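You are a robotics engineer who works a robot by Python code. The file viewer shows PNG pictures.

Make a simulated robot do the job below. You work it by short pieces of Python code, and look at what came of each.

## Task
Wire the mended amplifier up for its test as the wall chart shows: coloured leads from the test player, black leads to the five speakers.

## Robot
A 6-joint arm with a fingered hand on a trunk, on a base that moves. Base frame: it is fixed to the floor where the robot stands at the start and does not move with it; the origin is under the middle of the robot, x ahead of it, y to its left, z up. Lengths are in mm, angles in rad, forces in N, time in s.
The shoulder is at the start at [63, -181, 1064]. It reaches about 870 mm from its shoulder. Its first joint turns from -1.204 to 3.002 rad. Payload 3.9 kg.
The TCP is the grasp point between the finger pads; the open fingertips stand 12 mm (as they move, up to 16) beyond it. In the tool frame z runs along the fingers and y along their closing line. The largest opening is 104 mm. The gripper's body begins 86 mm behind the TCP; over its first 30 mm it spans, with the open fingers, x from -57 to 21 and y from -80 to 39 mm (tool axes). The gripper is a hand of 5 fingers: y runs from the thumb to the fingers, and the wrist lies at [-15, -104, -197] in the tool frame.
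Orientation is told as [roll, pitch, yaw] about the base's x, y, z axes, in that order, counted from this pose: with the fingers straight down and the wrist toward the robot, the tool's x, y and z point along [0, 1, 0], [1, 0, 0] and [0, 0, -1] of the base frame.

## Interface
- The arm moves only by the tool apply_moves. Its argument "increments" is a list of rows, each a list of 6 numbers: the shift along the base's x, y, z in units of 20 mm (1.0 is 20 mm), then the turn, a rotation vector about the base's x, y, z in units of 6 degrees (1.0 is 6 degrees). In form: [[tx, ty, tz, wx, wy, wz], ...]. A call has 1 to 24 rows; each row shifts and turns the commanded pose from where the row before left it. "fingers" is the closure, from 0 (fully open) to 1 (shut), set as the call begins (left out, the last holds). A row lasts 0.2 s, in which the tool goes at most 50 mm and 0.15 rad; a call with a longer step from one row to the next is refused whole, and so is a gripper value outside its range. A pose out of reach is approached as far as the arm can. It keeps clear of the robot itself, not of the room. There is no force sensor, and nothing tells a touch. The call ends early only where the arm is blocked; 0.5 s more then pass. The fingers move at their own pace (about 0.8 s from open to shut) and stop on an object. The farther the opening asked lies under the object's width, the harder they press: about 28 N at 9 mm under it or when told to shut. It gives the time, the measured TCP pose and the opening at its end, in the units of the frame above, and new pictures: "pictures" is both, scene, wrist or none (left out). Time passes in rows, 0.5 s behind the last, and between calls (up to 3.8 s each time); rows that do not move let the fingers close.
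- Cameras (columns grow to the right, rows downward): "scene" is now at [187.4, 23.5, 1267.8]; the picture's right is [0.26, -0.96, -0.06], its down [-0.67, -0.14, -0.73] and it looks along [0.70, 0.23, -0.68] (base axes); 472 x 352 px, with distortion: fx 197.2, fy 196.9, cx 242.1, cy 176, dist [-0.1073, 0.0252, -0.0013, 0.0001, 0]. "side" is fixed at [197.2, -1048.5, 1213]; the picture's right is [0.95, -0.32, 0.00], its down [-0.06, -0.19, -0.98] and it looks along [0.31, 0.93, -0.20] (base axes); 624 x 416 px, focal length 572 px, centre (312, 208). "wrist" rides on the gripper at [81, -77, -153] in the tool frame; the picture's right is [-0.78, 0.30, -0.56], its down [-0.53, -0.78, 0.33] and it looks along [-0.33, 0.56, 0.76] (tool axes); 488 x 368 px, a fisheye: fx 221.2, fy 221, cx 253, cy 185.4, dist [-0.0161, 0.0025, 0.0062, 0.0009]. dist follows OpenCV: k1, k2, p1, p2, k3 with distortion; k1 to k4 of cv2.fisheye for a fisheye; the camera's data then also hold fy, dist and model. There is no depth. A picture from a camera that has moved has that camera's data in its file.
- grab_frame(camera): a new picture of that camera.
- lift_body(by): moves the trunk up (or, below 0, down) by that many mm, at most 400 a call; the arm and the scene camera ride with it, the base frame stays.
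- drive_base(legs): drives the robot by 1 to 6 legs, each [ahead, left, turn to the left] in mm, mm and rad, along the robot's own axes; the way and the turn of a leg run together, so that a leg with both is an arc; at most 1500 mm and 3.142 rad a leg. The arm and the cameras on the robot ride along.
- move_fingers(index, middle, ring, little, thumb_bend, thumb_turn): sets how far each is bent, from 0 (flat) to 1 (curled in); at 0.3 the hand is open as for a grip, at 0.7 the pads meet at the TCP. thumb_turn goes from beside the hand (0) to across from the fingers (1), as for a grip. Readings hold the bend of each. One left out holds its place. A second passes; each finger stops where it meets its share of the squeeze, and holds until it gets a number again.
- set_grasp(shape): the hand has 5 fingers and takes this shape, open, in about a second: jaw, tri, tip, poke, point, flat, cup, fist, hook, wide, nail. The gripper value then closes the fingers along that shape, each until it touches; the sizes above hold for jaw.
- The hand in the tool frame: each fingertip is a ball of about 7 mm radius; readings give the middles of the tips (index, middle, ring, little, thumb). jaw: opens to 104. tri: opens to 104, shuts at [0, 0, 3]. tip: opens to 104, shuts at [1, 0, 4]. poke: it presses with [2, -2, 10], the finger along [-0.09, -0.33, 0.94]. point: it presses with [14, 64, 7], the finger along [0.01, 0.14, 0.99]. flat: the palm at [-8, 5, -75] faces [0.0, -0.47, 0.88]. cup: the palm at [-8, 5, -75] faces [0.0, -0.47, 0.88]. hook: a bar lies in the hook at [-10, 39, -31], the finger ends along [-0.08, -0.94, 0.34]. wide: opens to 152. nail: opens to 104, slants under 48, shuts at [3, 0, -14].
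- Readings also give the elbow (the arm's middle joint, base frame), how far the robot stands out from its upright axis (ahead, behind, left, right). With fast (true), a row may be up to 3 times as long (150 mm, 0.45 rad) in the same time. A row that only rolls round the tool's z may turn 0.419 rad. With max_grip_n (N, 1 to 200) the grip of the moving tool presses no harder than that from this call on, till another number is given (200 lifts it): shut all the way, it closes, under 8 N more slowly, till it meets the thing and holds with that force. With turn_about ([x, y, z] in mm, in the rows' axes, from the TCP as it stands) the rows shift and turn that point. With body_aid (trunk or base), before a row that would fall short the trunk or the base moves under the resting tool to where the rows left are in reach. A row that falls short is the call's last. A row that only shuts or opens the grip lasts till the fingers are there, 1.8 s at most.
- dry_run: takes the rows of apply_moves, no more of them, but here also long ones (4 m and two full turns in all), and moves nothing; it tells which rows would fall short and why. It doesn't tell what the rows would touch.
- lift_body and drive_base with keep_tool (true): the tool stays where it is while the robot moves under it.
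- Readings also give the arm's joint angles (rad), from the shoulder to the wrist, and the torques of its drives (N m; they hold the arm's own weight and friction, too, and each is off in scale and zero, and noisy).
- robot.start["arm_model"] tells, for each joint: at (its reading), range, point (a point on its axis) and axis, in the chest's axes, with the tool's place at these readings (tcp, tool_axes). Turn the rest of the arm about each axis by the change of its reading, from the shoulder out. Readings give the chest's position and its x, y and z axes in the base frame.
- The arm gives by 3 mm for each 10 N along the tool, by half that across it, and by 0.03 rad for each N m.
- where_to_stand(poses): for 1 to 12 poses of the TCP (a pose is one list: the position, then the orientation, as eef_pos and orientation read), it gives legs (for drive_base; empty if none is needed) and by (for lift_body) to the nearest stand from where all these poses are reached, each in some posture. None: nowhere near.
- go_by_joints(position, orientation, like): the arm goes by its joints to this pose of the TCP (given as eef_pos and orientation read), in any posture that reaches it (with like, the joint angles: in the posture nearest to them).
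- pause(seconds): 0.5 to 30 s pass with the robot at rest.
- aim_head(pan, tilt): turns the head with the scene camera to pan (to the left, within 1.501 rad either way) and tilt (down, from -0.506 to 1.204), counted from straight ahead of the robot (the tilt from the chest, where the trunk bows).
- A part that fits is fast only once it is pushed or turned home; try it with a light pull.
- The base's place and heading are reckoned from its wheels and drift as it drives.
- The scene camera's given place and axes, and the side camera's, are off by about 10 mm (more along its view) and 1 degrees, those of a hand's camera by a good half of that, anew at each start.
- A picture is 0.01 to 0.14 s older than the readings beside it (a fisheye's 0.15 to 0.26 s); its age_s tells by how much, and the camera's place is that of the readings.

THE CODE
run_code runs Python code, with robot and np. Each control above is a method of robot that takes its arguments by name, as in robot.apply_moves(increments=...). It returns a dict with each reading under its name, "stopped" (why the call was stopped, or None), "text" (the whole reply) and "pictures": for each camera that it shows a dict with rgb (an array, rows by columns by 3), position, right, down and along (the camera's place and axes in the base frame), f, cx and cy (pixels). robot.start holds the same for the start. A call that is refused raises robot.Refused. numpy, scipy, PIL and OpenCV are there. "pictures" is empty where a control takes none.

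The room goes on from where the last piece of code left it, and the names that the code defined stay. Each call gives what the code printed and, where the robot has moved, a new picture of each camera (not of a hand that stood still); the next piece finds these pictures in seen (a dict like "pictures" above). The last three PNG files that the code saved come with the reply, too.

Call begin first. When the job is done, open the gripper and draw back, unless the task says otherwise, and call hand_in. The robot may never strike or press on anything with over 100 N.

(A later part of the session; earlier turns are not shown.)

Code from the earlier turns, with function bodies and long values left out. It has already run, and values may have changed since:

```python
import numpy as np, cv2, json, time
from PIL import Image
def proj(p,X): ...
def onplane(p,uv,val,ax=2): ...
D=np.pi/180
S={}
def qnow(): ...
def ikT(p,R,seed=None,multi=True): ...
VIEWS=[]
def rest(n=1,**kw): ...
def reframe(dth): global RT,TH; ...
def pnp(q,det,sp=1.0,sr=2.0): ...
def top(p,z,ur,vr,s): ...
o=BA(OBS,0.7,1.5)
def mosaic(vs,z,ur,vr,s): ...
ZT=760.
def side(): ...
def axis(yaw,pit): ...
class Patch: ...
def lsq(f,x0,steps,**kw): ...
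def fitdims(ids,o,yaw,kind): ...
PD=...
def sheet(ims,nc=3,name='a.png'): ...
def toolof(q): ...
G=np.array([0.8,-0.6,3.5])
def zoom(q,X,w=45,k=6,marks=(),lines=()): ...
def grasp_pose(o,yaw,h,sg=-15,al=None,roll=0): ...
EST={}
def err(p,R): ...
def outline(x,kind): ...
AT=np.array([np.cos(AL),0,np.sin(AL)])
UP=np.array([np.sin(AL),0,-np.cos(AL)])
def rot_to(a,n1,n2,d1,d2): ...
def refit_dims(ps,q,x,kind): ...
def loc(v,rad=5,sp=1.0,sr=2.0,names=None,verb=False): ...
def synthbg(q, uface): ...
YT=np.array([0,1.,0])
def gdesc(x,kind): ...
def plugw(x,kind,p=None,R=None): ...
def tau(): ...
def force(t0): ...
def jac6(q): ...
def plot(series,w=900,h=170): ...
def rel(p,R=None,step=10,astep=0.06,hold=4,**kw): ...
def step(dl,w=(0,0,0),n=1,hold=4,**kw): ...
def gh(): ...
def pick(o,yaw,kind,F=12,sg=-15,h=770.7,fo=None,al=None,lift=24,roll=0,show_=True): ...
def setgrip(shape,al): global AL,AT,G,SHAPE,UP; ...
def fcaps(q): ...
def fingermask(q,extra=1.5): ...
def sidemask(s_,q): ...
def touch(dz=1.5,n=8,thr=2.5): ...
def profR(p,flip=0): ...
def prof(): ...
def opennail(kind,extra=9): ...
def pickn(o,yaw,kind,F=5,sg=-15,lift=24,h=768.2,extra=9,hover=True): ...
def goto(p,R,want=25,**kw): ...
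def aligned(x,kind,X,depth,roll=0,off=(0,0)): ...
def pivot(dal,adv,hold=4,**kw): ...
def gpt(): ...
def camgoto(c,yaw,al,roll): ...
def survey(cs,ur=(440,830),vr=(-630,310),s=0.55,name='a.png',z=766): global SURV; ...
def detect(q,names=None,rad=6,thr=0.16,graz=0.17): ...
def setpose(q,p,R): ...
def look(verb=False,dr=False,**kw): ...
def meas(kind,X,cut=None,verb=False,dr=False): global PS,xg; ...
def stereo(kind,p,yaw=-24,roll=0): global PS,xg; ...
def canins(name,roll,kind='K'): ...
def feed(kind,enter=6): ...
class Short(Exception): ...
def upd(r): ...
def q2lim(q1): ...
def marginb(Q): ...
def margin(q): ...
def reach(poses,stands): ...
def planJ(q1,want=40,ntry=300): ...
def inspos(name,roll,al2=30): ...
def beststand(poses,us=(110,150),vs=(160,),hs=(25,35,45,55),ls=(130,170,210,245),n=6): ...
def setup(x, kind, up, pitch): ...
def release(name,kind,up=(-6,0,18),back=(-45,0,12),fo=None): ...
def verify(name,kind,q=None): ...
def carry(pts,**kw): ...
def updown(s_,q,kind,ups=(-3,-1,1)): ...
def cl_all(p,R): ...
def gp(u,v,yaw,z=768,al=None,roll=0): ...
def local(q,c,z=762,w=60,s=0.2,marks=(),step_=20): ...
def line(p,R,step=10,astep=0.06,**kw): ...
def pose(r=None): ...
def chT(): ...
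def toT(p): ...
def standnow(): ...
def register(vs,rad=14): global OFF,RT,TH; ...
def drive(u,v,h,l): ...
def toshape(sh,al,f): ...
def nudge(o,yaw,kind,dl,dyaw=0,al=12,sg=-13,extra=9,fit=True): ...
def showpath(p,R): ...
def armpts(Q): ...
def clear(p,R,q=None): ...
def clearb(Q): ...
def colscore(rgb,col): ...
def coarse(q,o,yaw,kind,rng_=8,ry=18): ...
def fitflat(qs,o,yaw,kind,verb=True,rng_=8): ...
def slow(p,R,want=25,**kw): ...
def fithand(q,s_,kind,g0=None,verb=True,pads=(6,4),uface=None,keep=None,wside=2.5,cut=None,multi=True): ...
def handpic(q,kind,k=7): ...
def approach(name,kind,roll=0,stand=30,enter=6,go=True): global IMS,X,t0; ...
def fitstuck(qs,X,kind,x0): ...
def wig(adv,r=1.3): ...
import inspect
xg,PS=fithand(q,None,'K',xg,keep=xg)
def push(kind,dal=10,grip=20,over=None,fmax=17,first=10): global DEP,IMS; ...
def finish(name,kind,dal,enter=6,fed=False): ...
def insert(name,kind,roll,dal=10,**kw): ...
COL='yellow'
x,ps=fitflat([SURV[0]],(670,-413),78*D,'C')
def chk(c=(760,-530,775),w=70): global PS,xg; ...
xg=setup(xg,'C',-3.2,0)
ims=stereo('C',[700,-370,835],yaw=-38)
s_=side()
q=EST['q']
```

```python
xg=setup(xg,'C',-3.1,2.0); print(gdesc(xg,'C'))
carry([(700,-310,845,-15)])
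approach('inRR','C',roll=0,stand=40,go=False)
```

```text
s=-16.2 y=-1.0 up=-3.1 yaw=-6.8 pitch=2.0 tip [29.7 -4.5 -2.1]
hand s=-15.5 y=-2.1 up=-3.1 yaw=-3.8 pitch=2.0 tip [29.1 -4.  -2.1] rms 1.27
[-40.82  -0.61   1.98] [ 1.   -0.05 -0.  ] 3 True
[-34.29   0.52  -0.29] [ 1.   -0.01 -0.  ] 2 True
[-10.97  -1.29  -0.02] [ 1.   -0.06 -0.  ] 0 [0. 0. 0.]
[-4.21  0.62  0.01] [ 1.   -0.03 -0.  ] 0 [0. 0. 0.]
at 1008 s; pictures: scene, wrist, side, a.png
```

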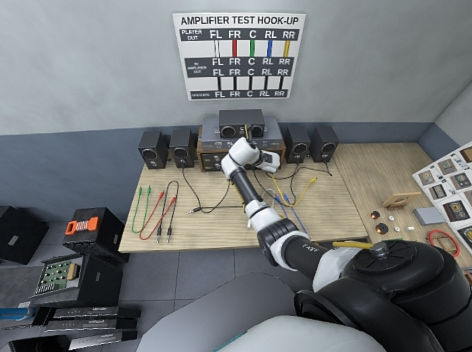

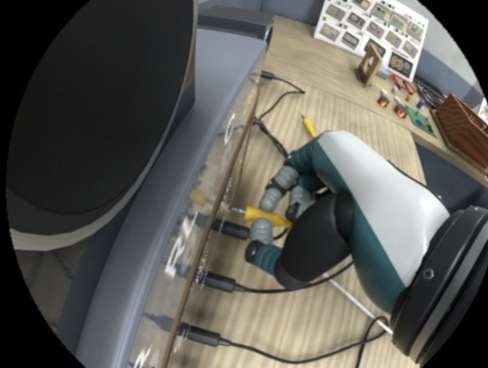

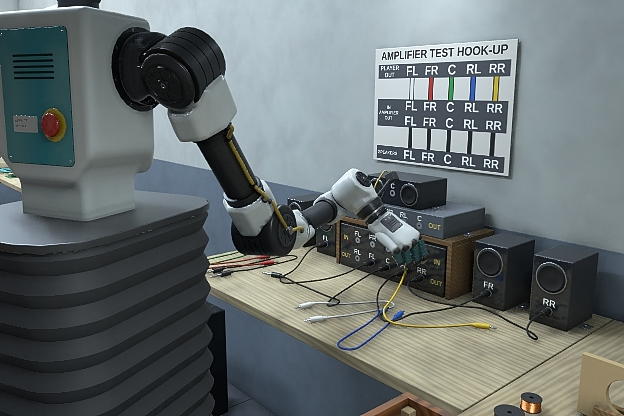

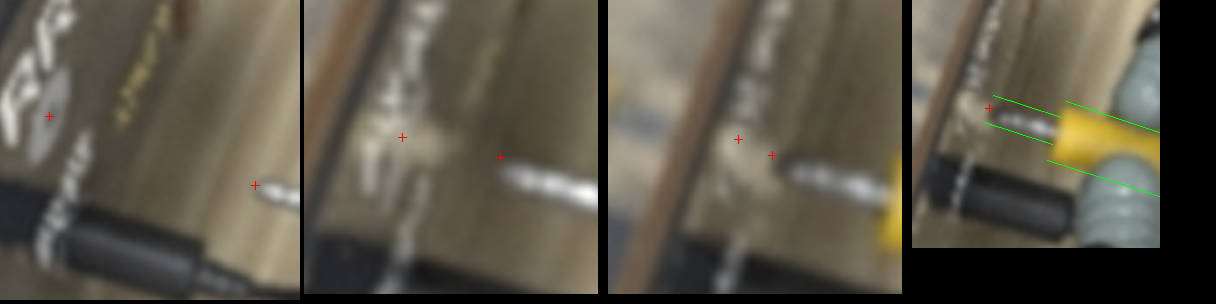

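```python
ws=[v for v in VIEWS[-12:] if v['cam']=='wrist'][-6:]
print([ (v['id'],(v['tp']).round(0)) for v in ws])
def crop(v,k=12): 
    im=cv2.resize(v['rgb'][196:230,222:272],None,fx=k,fy=k,interpolation=cv2.INTER_CUBIC)
    for y in range(200,230,5): cv2.line(im,(0,int((y-196+.5)*k)),(12,int((y-196+.5)*k)),(255,0,0),1)
    cv2.drawMarker(im,(int((230-222+.5)*k),int((209-196+.5)*k)),(255,0,0),0,10); cv2.drawMarker(im,(int((246-222+.5)*k),int((212-196+.5)*k)),(255,0,0),0,10)
    return im
sheet([crop(v) for v in ws],3)
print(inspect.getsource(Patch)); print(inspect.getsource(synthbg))
```

```text
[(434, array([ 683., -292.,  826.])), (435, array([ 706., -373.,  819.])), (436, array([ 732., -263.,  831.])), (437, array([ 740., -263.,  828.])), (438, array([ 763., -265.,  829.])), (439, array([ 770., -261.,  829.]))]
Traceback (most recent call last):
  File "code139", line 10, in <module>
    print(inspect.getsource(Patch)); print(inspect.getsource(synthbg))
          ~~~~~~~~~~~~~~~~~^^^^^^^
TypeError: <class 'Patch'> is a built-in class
at 1008 s; pictures: a.png
```

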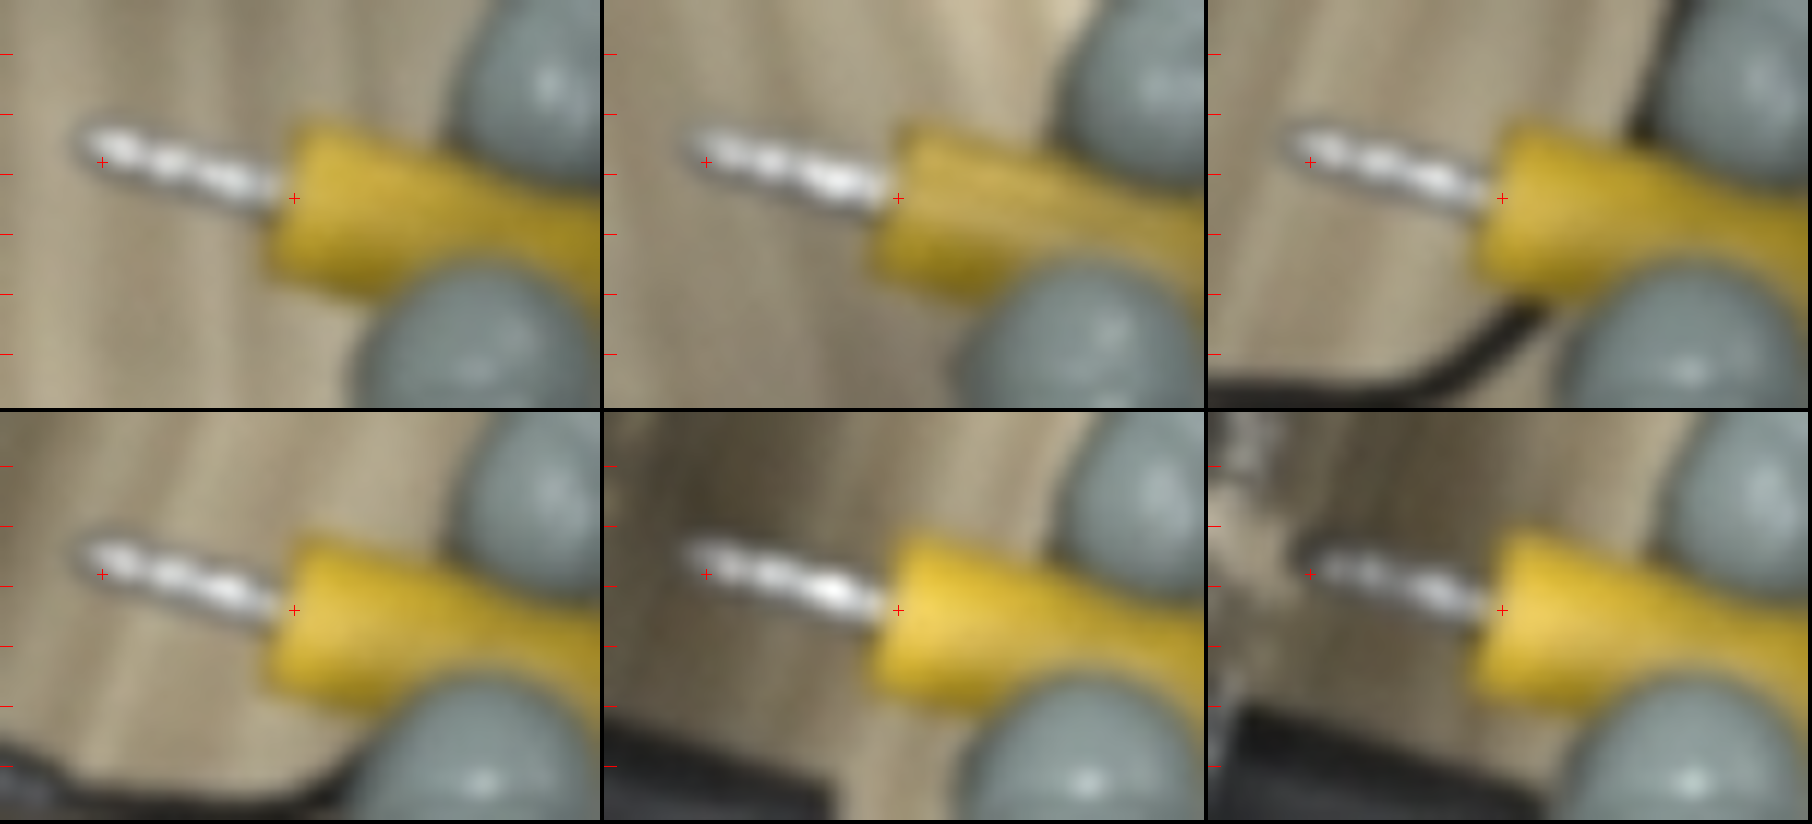

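```python
from scipy.ndimage import map_coordinates as mc
def strip(q,x,ss,ts):
    p,R=toolof(q); a=R@rot_to(AT,YT,UP,x[3],x[4]); o=p+R@x[:3]; n=np.cross(a,o-q['position']); n/=np.linalg.norm(n); n*=np.sign(n@R[:,1])
    Y=o+ss[:,None,None]*a+ts[None,:,None]*n; uv=proj(q,Y.reshape(-1,3)); im=q['rgb'].astype(float)
    return np.stack([mc(im[...,c],[uv[:,1],uv[:,0]],order=3) for c in range(3)],-1).reshape(len(ss),len(ts),3),(n@R[:,1])
def pinfit(q,x,kind='C',verb=True):
    d=PD[kind]; x=np.array(x,float); up_=(x[:3]+rot_to(AT,YT,UP,x[3],x[4])*((G-x[:3])@rot_to(AT,YT,UP,x[3],x[4]))-G)@UP
    for it in range(3):
        ts=np.arange(-3.2,3.21,0.2); ss=np.arange(2.,d['lp']-2.4,0.5); im,k=strip(q,x,ss,ts); b=im[...,2]
        b=b-np.percentile(b,45,axis=1)[:,None]; w=np.clip(b-0.3*b.max(1)[:,None],0,None); c=(w*ts).sum(1)/w.sum(1); wt=b.max(1)/b.max()
        # body: colour edges
        tb=np.arange(-8,8.01,0.2); sb=np.arange(-5.5,-1.9,0.7); ib,_=strip(q,x,sb,tb); ch=ib/ib.sum(-1,keepdims=True); ref=np.median(ch[:,np.abs(tb)<3].reshape(-1,3),0); cb=[]
        for r in range(len(sb)):
            e=[]
            for sg_ in (1,-1):
                m=(tb*sg_>2.5); t_=tb[m]*sg_; o_=np.argsort(t_); t_=t_[o_]; pr=ib[r][m][o_]; i_,u_=pr[:3].mean(0),pr[-4:].mean(0); f=np.clip((pr-u_)@(i_-u_)/((i_-u_)@(i_-u_)+1e-6),0,1); e.append(t_[0]+0.2*(f.sum()-.5))
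            cb.append(((e[0]-e[1])/2,e[0]+e[1]))
        cb=np.array(cb); A=np.c_[np.ones(len(ss)+len(sb)),np.r_[ss,sb]]; W=np.r_[wt,np.ones(len(sb))*(0 if COL=='white' and 0 else 0.6)]
        co=np.linalg.lstsq(A*W[:,None],np.r_[c,cb[:,0]]*W,rcond=None)[0]
        # front edge along the axis
        se=np.arange(-4,4.01,0.2); ie,_=strip(q,x,se,np.array([-3.8,-3.2,3.2,3.8])); ds=[]
        for j in range(4):
            pr=ie[:,j]; i_,u_=pr[:5].mean(0),pr[-5:].mean(0); f=np.clip((pr-u_)@(i_-u_)/((i_-u_)@(i_-u_)+1e-6),0,1); ds.append(se[0]+0.2*(f.sum()-.5))
        a=rot_to(AT,YT,UP,x[3],x[4]); x[:3]+=YT*co[0]/k+a*np.median(ds); x[3]+=co[1]/k
    if verb: print('pin',gdesc(x,kind),'body off %.2f w %.1f'%((cb[:,0]-co[0]-co[1]*sb).mean(),cb[:,1].mean()))
    return x
print(YT)
x1=setup(xg,'C',-3.1,2.0)
for v in ws: x2=pinfit(v,x1)
```

```text
[0. 1. 0.]
pin s=-15.7 y=-2.1 up=-3.1 yaw=-3.5 pitch=2.0 tip [29.3 -3.9 -2.1] body off -0.13 w 10.4
pin s=-15.4 y=-1.4 up=-3.1 yaw=-5.3 pitch=2.0 tip [29.  -4.  -2.1] body off -0.06 w 11.0
pin s=-15.7 y=-1.8 up=-3.1 yaw=-4.2 pitch=2.0 tip [29.3 -4.  -2.1] body off -0.08 w 10.3
pin s=-15.5 y=-2.1 up=-3.1 yaw=-3.7 pitch=2.0 tip [29.1 -4.  -2.1] body off -0.09 w 10.6
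pin s=-15.7 y=-1.9 up=-3.1 yaw=-4.4 pitch=2.0 tip [29.2 -4.1 -2.1] body off -0.10 w 10.1
pin s=-15.8 y=-1.8 up=-3.1 yaw=-4.6 pitch=2.0 tip [29.3 -4.2 -2.1] body off -0.07 w 9.8
at 1008 s; pictures: none, as the robot has not moved
```

```python
def meas(kind,X,cut=None,verb=False,dr=False):
    global xg,PS
    q=look(dr=dr)
    if kind=='C':
        x_=pinfit(q,xg,verb=verb); tip=lambda x:x[:3]+rot_to(AT,YT,UP,x[3],x[4])*13.7
        if not dr or np.linalg.norm(tip(x_)-tip(xg))>0.6: 
            if dr: print('  moved in hand?',(tip(x_)-tip(xg)).round(1))
            else: xg=x_
    else: xg,PS=fithand(q,None,kind,xg,uface=X[0],keep=xg,pads=(5,),verb=verb,cut=cut)
    t_,a_=plugw(xg,kind); return t_-X,a_,q
xg=pinfit(ws[2],x1)
step([-36,0,0],n=3)
approach('inRR','C',roll=0,stand=42,go=False)
```

```text
pin s=-15.7 y=-1.8 up=-3.1 yaw=-4.2 pitch=2.0 tip [29.3 -4.  -2.1] body off -0.08 w 10.3
pin s=-15.7 y=-1.9 up=-3.1 yaw=-4.0 pitch=2.0 tip [29.3 -4.  -2.1] body off -0.10 w 10.3
[-41.86  -1.5    0.92] [ 1. -0. -0.] 3 True
[-36.81  -0.27   1.1 ] [ 1.   -0.01 -0.  ] 2 True
[-11.   0.   0.] [ 1.   -0.01 -0.  ] 0 [0. 0. 0.]
[-4.  0.  0.] [ 1.   -0.01 -0.  ] 0 [0. 0. 0.]
at 1015 s; pictures: scene, wrist, side, a.png
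```

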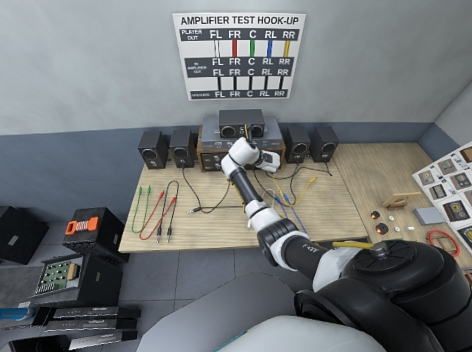

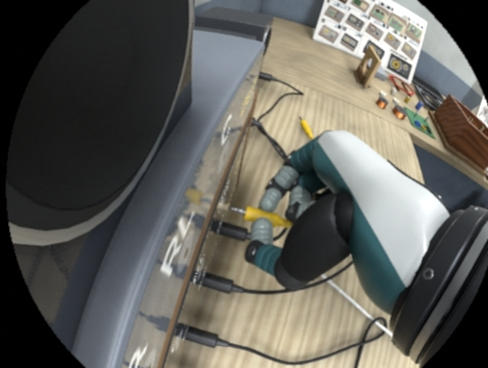

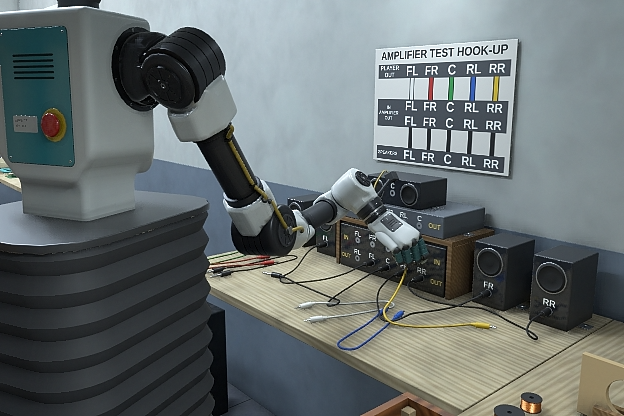

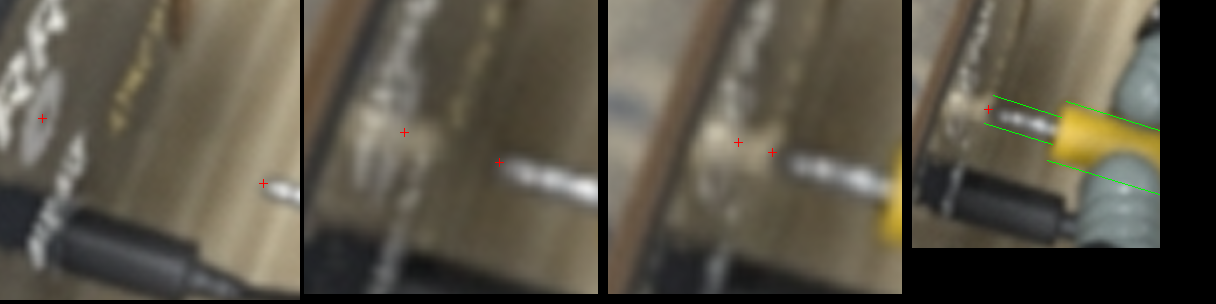

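```python
ok=feed('C',4.5); print(ok,cl_all(EST['p'],EST['R'])[[0,15,16]])
```

```text
feed cmd -2.0  read -0.9 [-0.84  0.65  0.37]
  feed cmd 0.0  read -1.3 [-0.19 -0.02  0.14]
  feed cmd 2.0  read 2.8 [-0.32  0.18  0.35]
  feed cmd 4.0  read 4.0 [1.28 0.11 0.63]
True [-7. 24. 11.]
at 1020 s; pictures: scene, wrist, side, a.png
```

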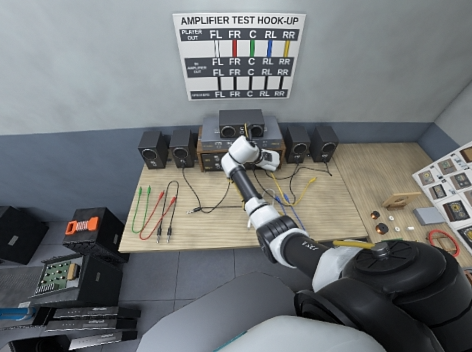

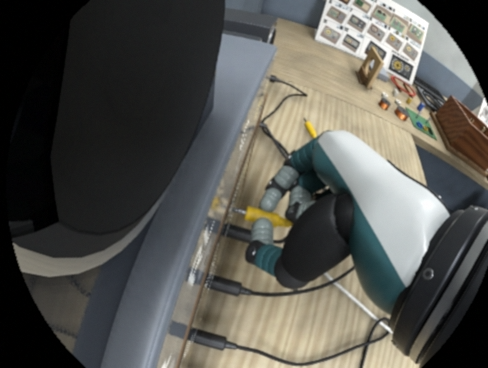

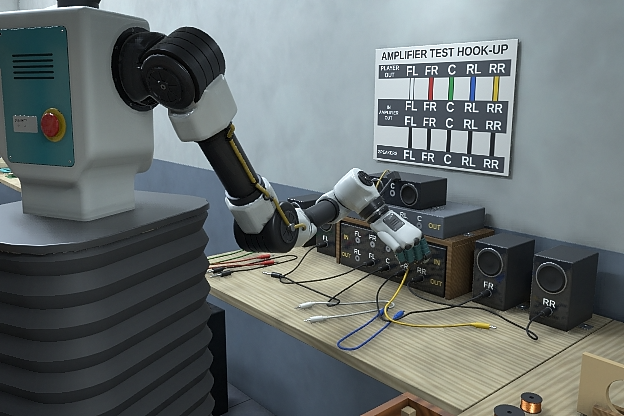

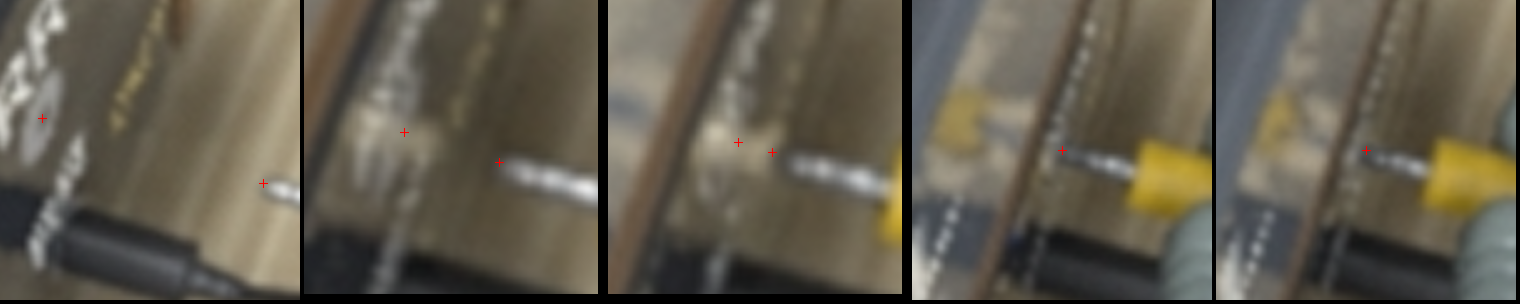

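```python
F=push('C',dal=10,first=8,grip=18,fmax=15); print(DEP,cl_all(*pose())[[0,15,16]])
```

```text
6/3.9:2.0N 8/6.0:3.6N 10/9.3:2.7N 12/9.6:4.4N 14/10.1:6.1N 16/11.6:8.3N 18/13.0:10.0N 20/16.5:7.4N 22/17.3:8.8N 24/17.6:13.1N 26/18.8:13.4N [13.4 -2.9 -0.5] 4.8
26.003254246393908 [ 8. 13. -2.]
at 1030 s; pictures: scene, wrist, side, c.png
```

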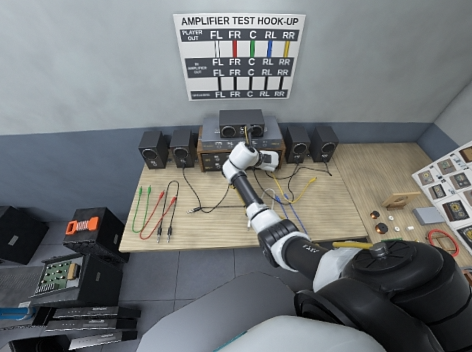

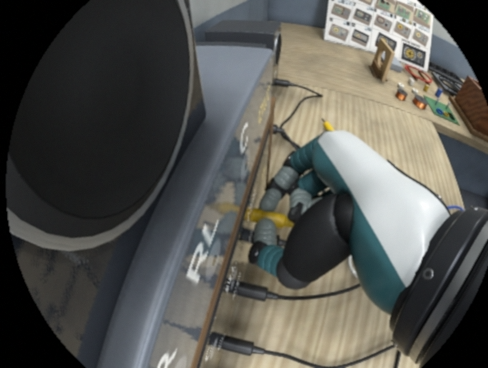

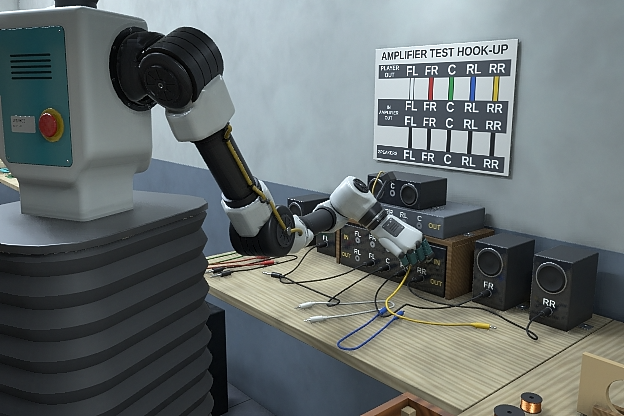

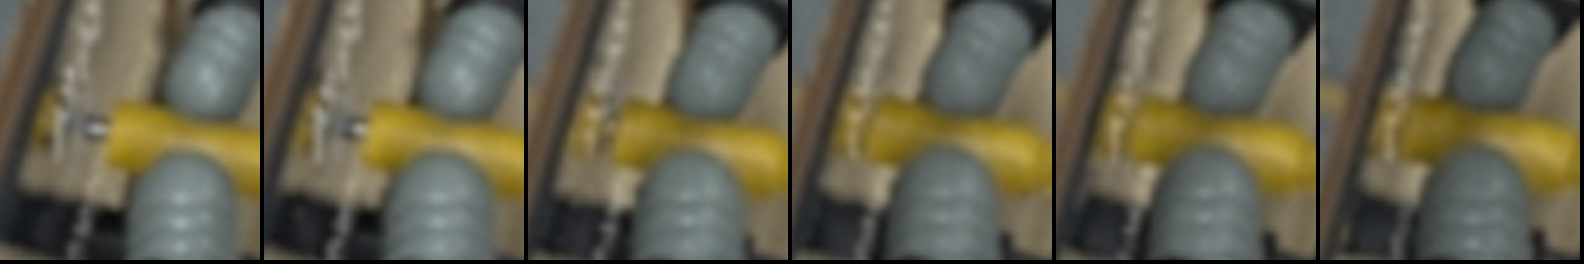

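```python
release('inRR','C')
```

```text
pull [-3.3 -0.5 -0.6]
inRR gap by rear edge 0.50 rings 3
at 1038 s; pictures: scene, wrist, side, b.png
```

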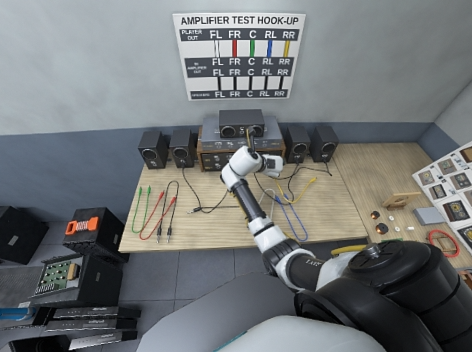

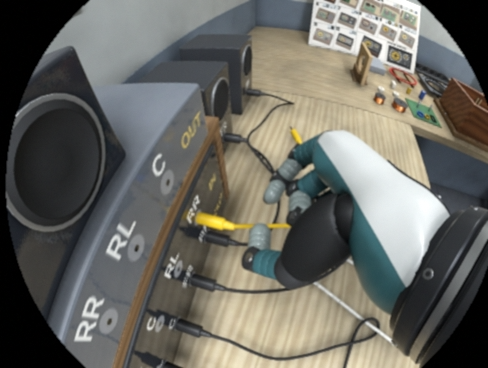

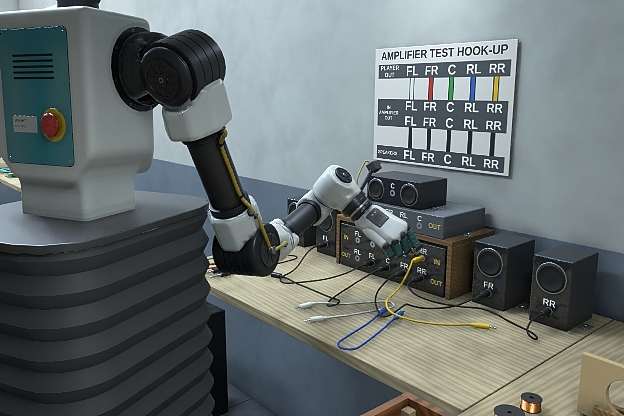

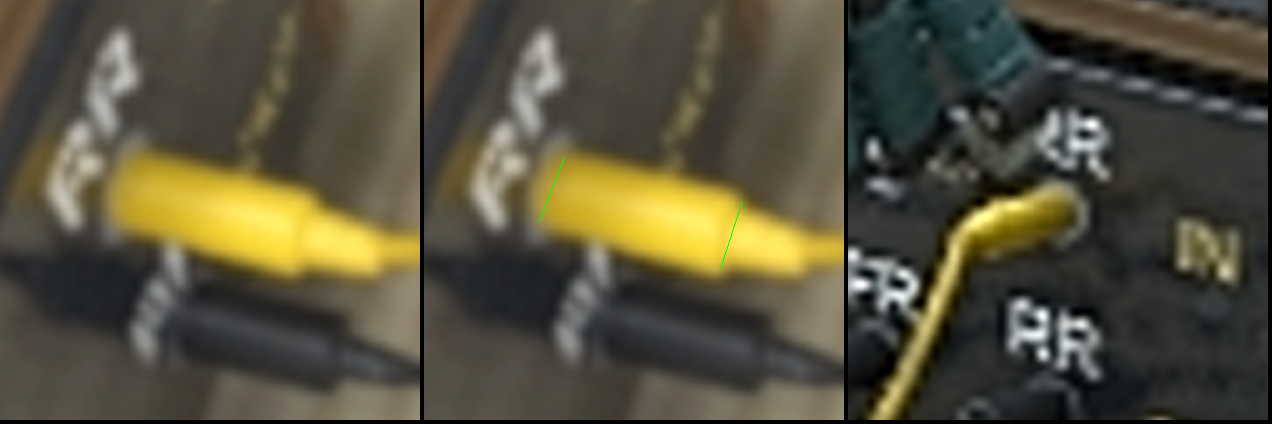

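```python
step([-30,0,20],n=3)
survey([([640,-200,970],50,-5,10),([630,-330,975],50,-5,10),([580,-300,990],70,-5,10)],ur=(440,850),vr=(-630,-130),s=0.42)
print(len(SURV))
Image.fromarray(zoom(side(),np.array([600,-340,770.]),80,6)).save('b.png')
```

```text
skip [580, -300, 990] [ 598.03 -401.71  841.07] None
2
at 1047 s; pictures: scene, wrist, side, a.png, b.png
```

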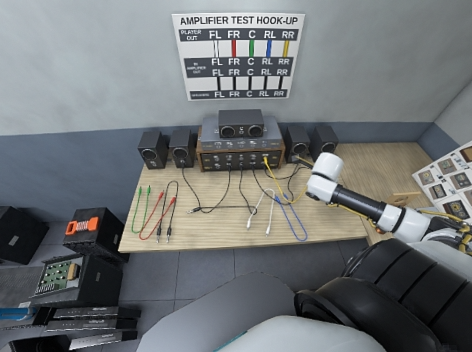

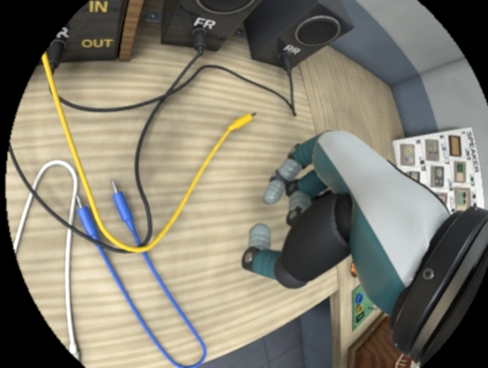

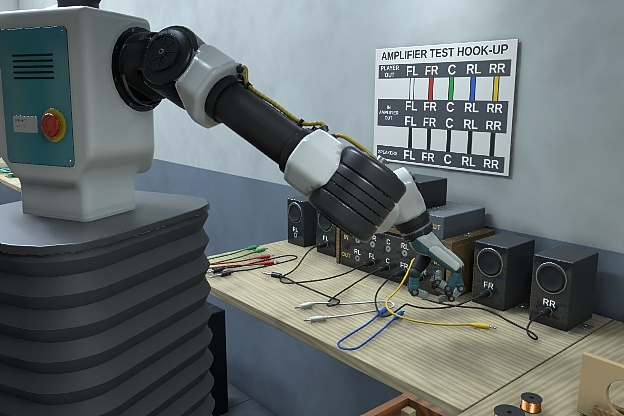

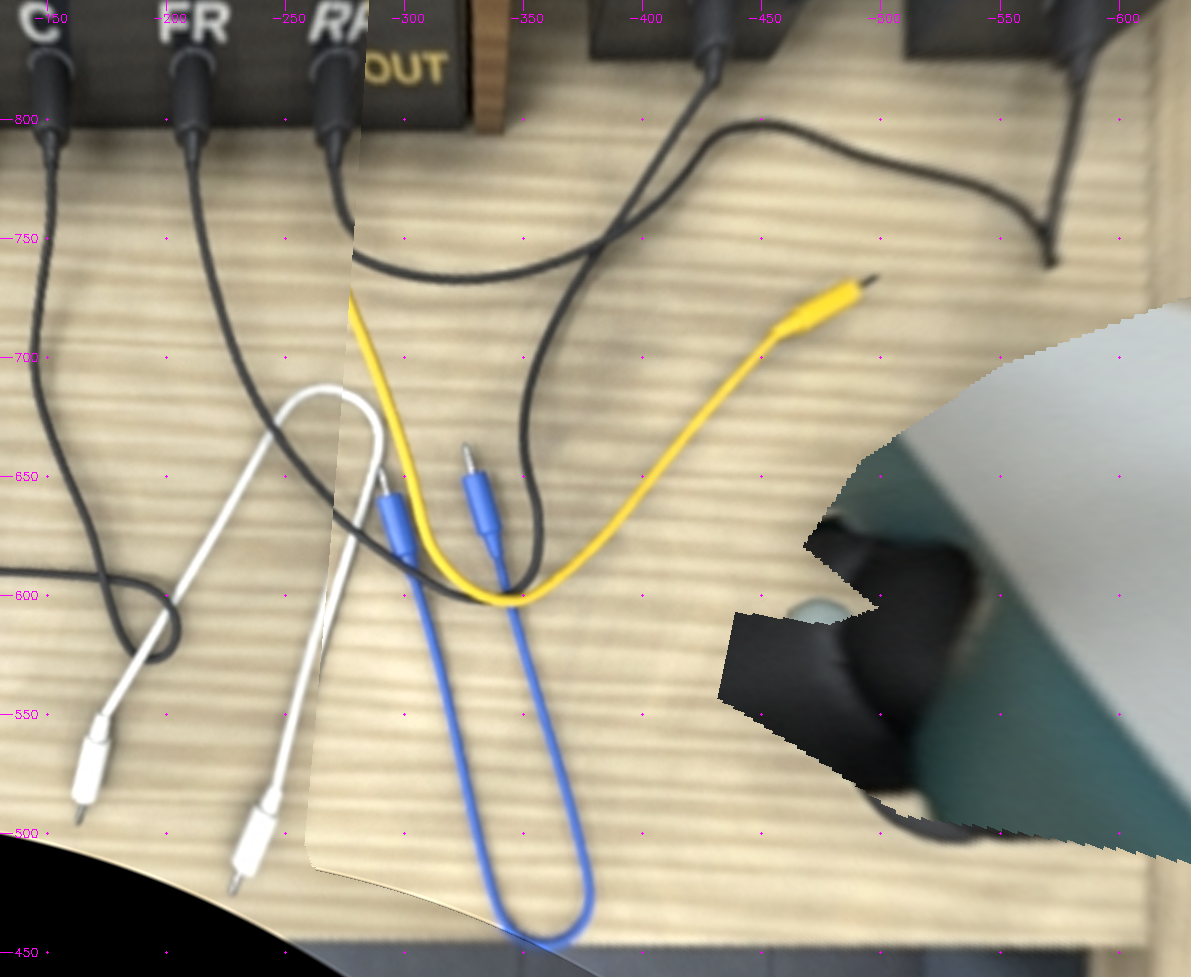

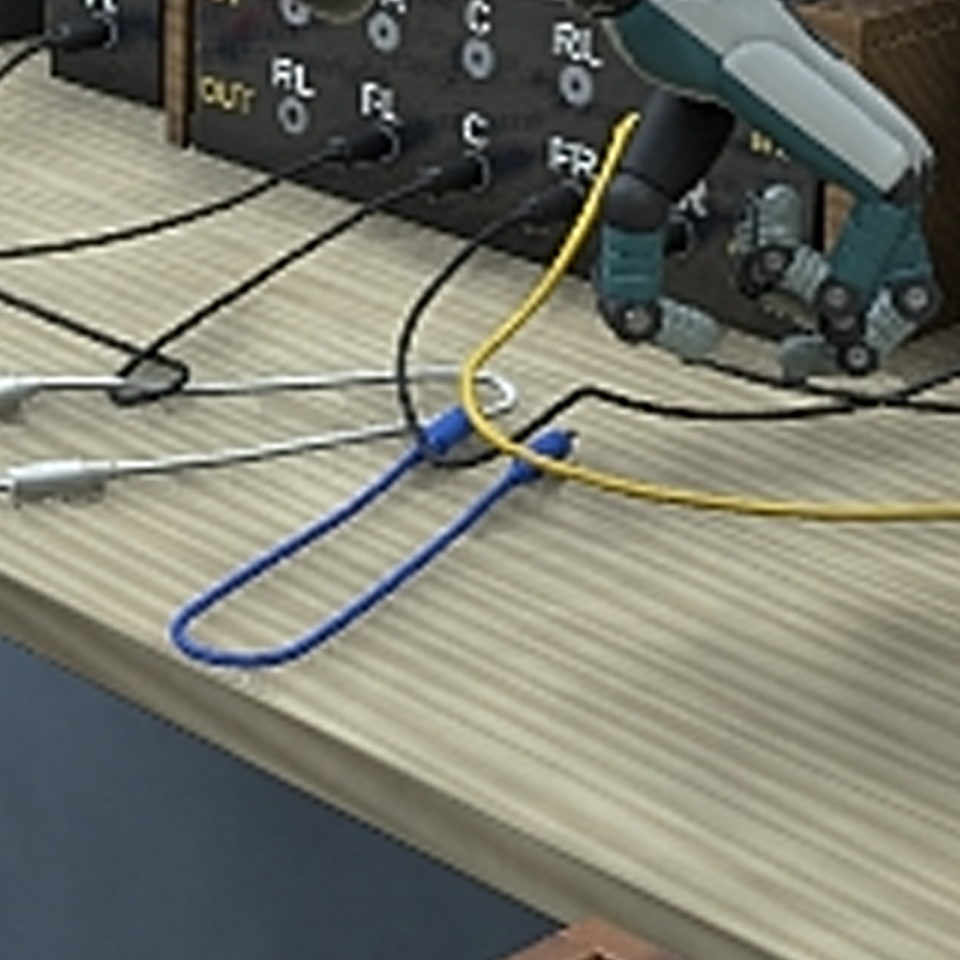

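```python
for al in (0,10):
    setgrip('nail',al)
    print(al,reach([gp(560,-355,14),gp(560,-355,14,800),gp(540,-390,25,780),gp(520,-430,35,780),gp(510,-470,45,780),gp(500,-450,30,780)],[standnow()])[0])
setgrip('nail',27)
print(reach([gp(u,v,y) for u,v in ((545,-400),(560,-420),(560,-380)) for y in (30,45,60,75)],[standnow()])[0].reshape(3,4))
```

```text
0 [[0.25 0.16 0.36 0.49 0.24 0.46]]
10 [[0.22 0.25 0.37 0.43 0.   0.33]]
[[ 0.44  0.39  0.28 -1.  ]
 [ 0.5   0.38  0.22 -1.  ]
 [ 0.38  0.49  0.34  0.06]]
at 1047 s; pictures: none, as the robot has not moved
```

```python
def fitcord(q,c,yaw,col,w=9,L=22):
    a=axis(yaw,0); n=np.array([-a[1],a[0],0]); ss=np.arange(-L,L+.1,1.); ts=np.arange(-w,w+.01,0.25)
    Y=np.r_[c[0],c[1],ZT+1.7]+ss[:,None,None]*a+ts[None,:,None]*n; uv=proj(q,Y.reshape(-1,3)).astype(np.float32).reshape(len(ss),len(ts),2)
    im=cv2.remap(q['rgb'],uv[...,0],uv[...,1],cv2.INTER_CUBIC); fm=cv2.remap(fingermask(q,1.5).astype(np.uint8),uv[...,0],uv[...,1],cv2.INTER_NEAREST)>0
    sc_=colscore(im,col); sc_=np.clip(sc_-0.5*np.percentile(sc_,95),0,None); ok=~fm.any(1)&(sc_.sum(1)>0.3*np.median(sc_.sum(1)))
    t=(sc_*ts).sum(1)[ok]/sc_.sum(1)[ok]; co=np.polyfit(ss[ok],t,1); print('cord',ok.sum(),co.round(2),(t-np.polyval(co,ss[ok])).std().round(2))
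    return (np.r_[c[0],c[1],0]+n*co[1])[:2],yaw+co[0]
def cordpick(c,yaw,col,op=16,F=5):
    setgrip('nail',0); p,R=gp(c[0],c[1],yaw/D,800)
    if goto(p,R) is None: return
    rest(3,fingers=1-op/104,max_grip_n=200); upd(robot.move_fingers(middle=1,ring=1,little=1))
    q=look(); c,yaw=fitcord(q,c,yaw,col); p,R=gp(c[0],c[1],yaw/D,778); rel(p,R); q=look(); c,yaw2=fitcord(q,c,yaw,col); ims=[zoom(q,gpt(),50,4,[np.r_[c,761.7]])]
    p,R=gp(c[0],c[1],yaw/D,769.5); rel(p,R,step=5); look(); print(gh()); touch(1.2,5,2.0)
    ims.append(zoom(EST['q'],gpt(),50,4)); rest(7,fingers=1.0,max_grip_n=F); rest(2); print('shut',S['opening']); ims.append(zoom(look(),gpt(),50,4))
    step([0,0,14],n=3); q=look(); print('lifted',S['opening']); ims.append(zoom(q,gpt(),50,4)); sheet(ims,4)
cordpick((560,-355),14*D,'blue')
```

```text
cord 30 [0.04 0.94] 0.06
cord 18 [-0.02 -1.97] 0.04
770.2
  down 769.1 [ 0.35 -0.47 -0.21]
  down 768.2 [ 0.31 -0.66 -0.96]
  down 768.0 [ 0.97 -0.49 -3.15]
shut 0.0
lifted 0.0
at 1061 s; pictures: scene, wrist, side, a.png
```

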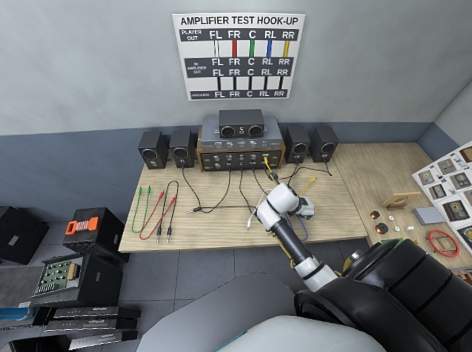

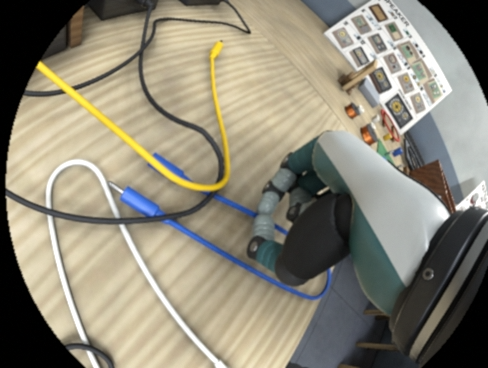

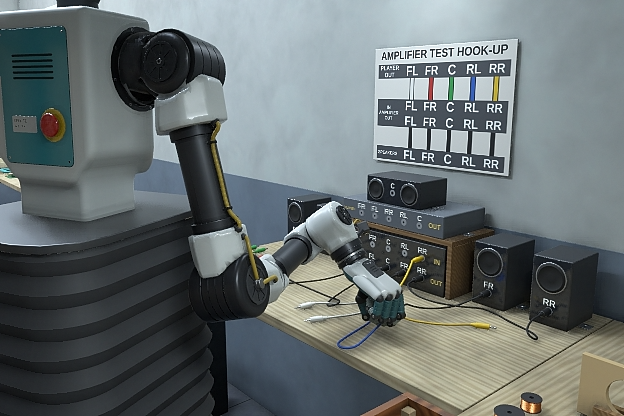

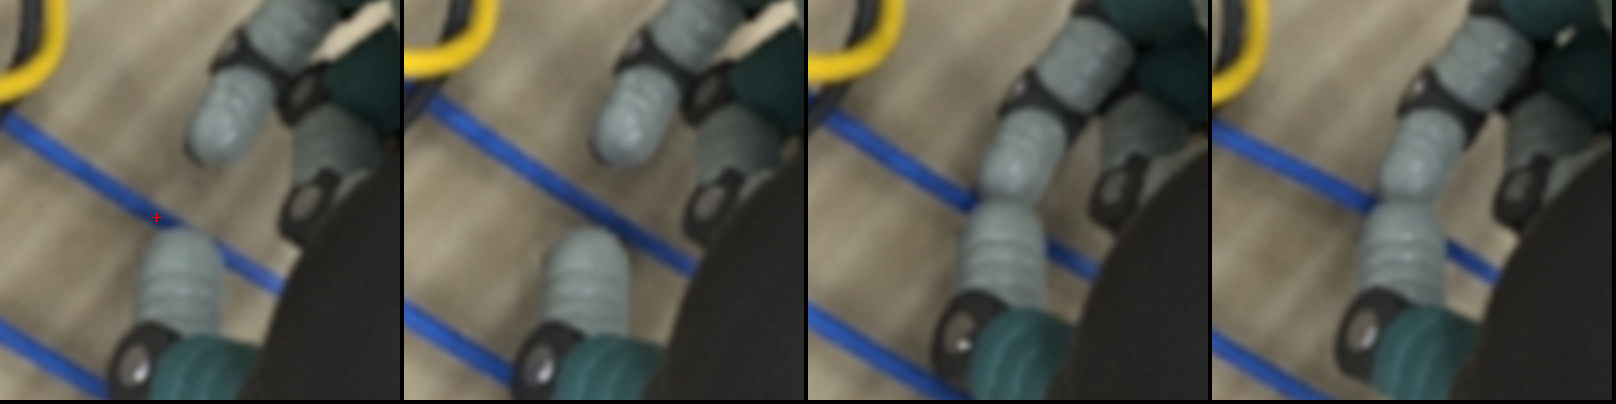

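```python
IM2=[]
for u,v,z,y in [(535,-375,778,18),(512,-405,776,26),(497,-440,776,34),(490,-470,776,38)]:
    p,R=gp(u,v,y,z); line(p,R,step=6); rest(2); q=look(); IM2.append(q['rgb'][60:340,60:360])
sheet(IM2,4)
```

```text
at 1072 s; pictures: scene, wrist, side, a.png
```

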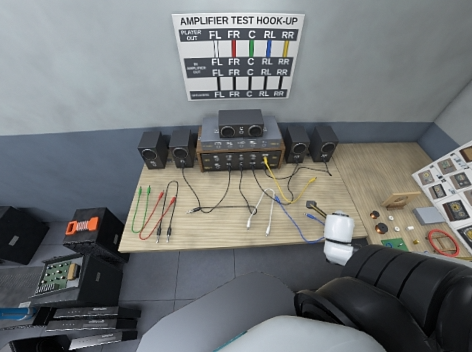

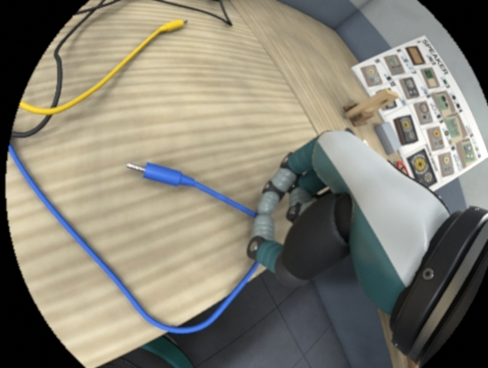

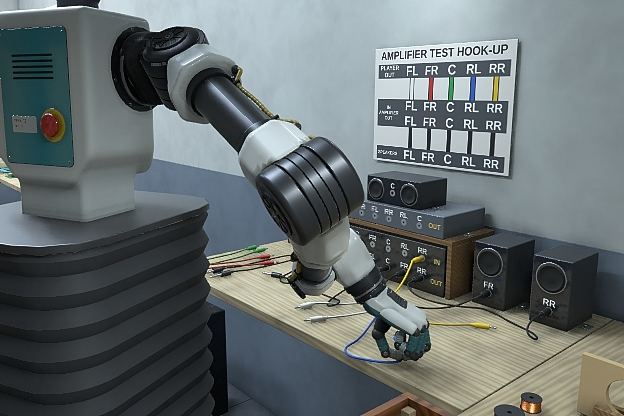

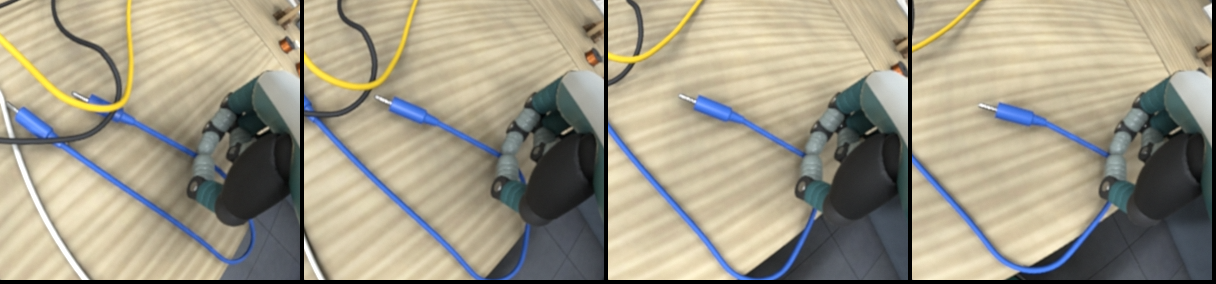

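```python
step([0,0,-5]); rest(4,fingers=0.8,max_grip_n=200); step([0,0,40],n=4); q=look()
o=onplane(q,(146,170),765); o2=onplane(q,(181,178),765); yw=np.arctan2(*(o-o2)[1::-1]); print(o,yw/D)
COL='blue'; x,ps=fitflat([q],o[:2],yw,'C',rng_=10) if 0 else (None,None)
Image.fromarray(local(q,(530,-420),w=110,s=0.3)).save('a.png')
```

```text
Traceback (most recent call last):
  File "code149", line 2, in <module>
    step([0,0,-5]); rest(4,fingers=0.8,max_grip_n=200); step([0,0,40],n=4); q=look()
                                                        ~~~~^^^^^^^^^^^^^^
  File "code41", line 10, in step
    r=upd(robot.apply_moves(increments=[list(np.r_[RT@np.array(dl,float)/20,RT@np.array(w,float)/(6*D)]/n)]*n+Z*hold,**kw))
  File "code61", line 8, in upd
    if bad or r.get('stopped'): raise Short(str(r.get('stopped'))+' '+' '.join(str(r[k]) for k in bad))
                                ^^^^^^^^^^^^^^^^^^^^^^^^^^^^^^^^^^^^^^^^^^^^^^^^^^^^^^^^^^^^^^^^^^^^^^^
Short: None row 3 (row 3: the arm can't take that pose from this posture; short by 9.0 mm and 0.0 rad)
at 1077 s; pictures: scene, wrist, side
```

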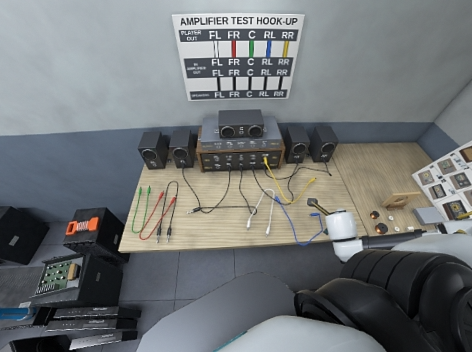

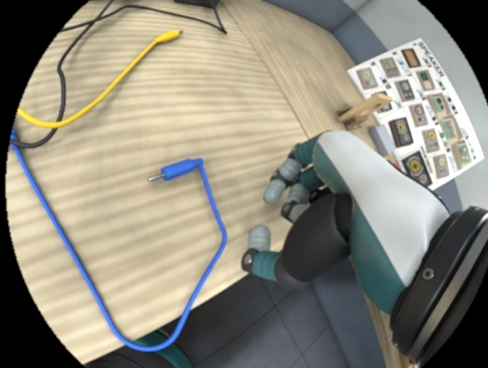

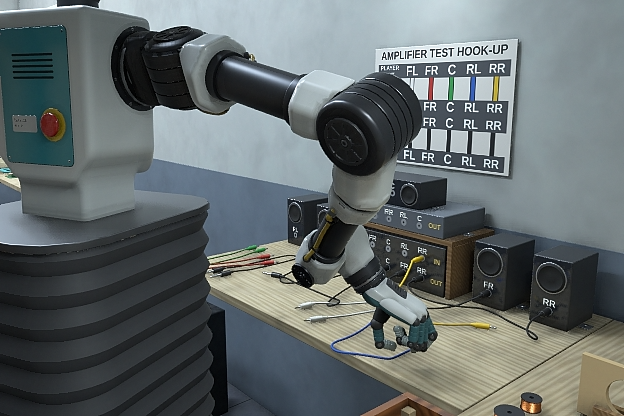

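```python
rest(3); q=look(); print(qnow(),margin(qnow()),gpt())
o=onplane(q,(163,174),765); o2=onplane(q,(192,164),765); yw=np.arctan2(*(o-o2)[1::-1]); print(o,yw/D)
COL='blue'; x,ps=fitflat([q],o[:2],yw,'C',rng_=10)
Image.fromarray(local(q,(530,-420),w=110,s=0.3)).save('a.png')
setgrip('nail',27)
for st in [standnow(),(114,-106,35*D,175),(114,-200,25*D,175),(114,-106,25*D,130),(114,-106,25*D,220)]: print(reach([grasp_pose(x,x[3],h,-17) for h in (768,795)],[st])[0])
```

```text
[-1.11  1.27  2.14  0.03 -1.25  2.45] 0.04492000000000007 [ 489.43 -469.92  792.86]
Traceback (most recent call last):
  File "code150", line 3, in <module>
    o=onplane(q,(163,174),765); o2=onplane(q,(192,164),765); yw=np.arctan2(*(o-o2)[1::-1]); print(o,yw/D)
                                                                ~~~~~~~~~~^^^^^^^^^^^^^^^^
TypeError: arctan2() takes from 2 to 3 positional arguments but 1 were given
at 1079 s; pictures: scene, wrist, side
```

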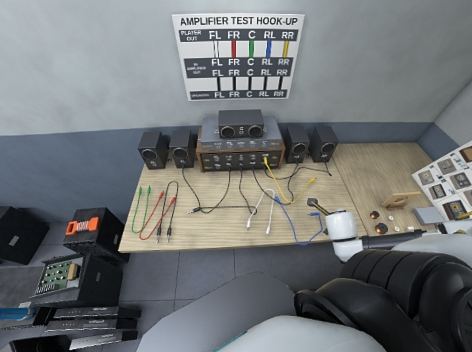

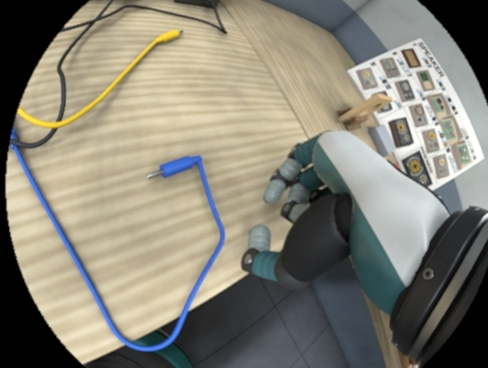

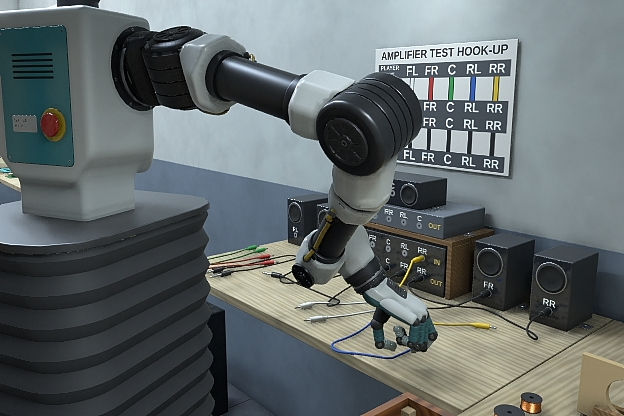

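```python
def px2plug(q,front,rear,kind='C'):
    z=ZT+PD[kind]['rb']; o=np.ravel(onplane(q,front,z)); o2=np.ravel(onplane(q,rear,z)); d=o-o2; return o[:2],np.arctan2(d[1],d[0])
o,yw=px2plug(q,(162,172),(190,162)); print(o,yw/D)
COL='blue'; x,ps=fitflat([q],o,yw,'C',rng_=10)
Image.fromarray(local(q,(530,-420),w=110,s=0.3)).save('a.png')
setgrip('nail',27)
for st in [standnow(),(114,-106,35*D,175),(114,-200,25*D,175),(114,-106,25*D,130),(114,-106,25*D,220),(114,-106,10*D,175),(114,-106,10*D,130)]: print(reach([grasp_pose(x,x[3],h,-17) for h in (768,795)]+inspos('inRL',0,35),[st])[0])
```

```text
[ 552.03 -417.77] 93.18017073514903
flat [ 552.8 -418.1  764.9] [92.9  0. ] rms 0.84 coarse 0.95 [-0.2 -0.4]
[[-1.   -1.    0.15  0.22  0.24]]
[[-1.   -1.    0.3   0.35  0.39]]
[[ 0.04 -0.07  0.02  0.1   0.14]]
[[-1.   -1.    0.16  0.23  0.25]]
[[-0.1  -1.    0.15  0.22  0.25]]
[[ 0.39  0.34 -0.05  0.02  0.06]]
[[ 0.23  0.04 -0.08  0.    0.03]]
at 1079 s; pictures: a.png
```

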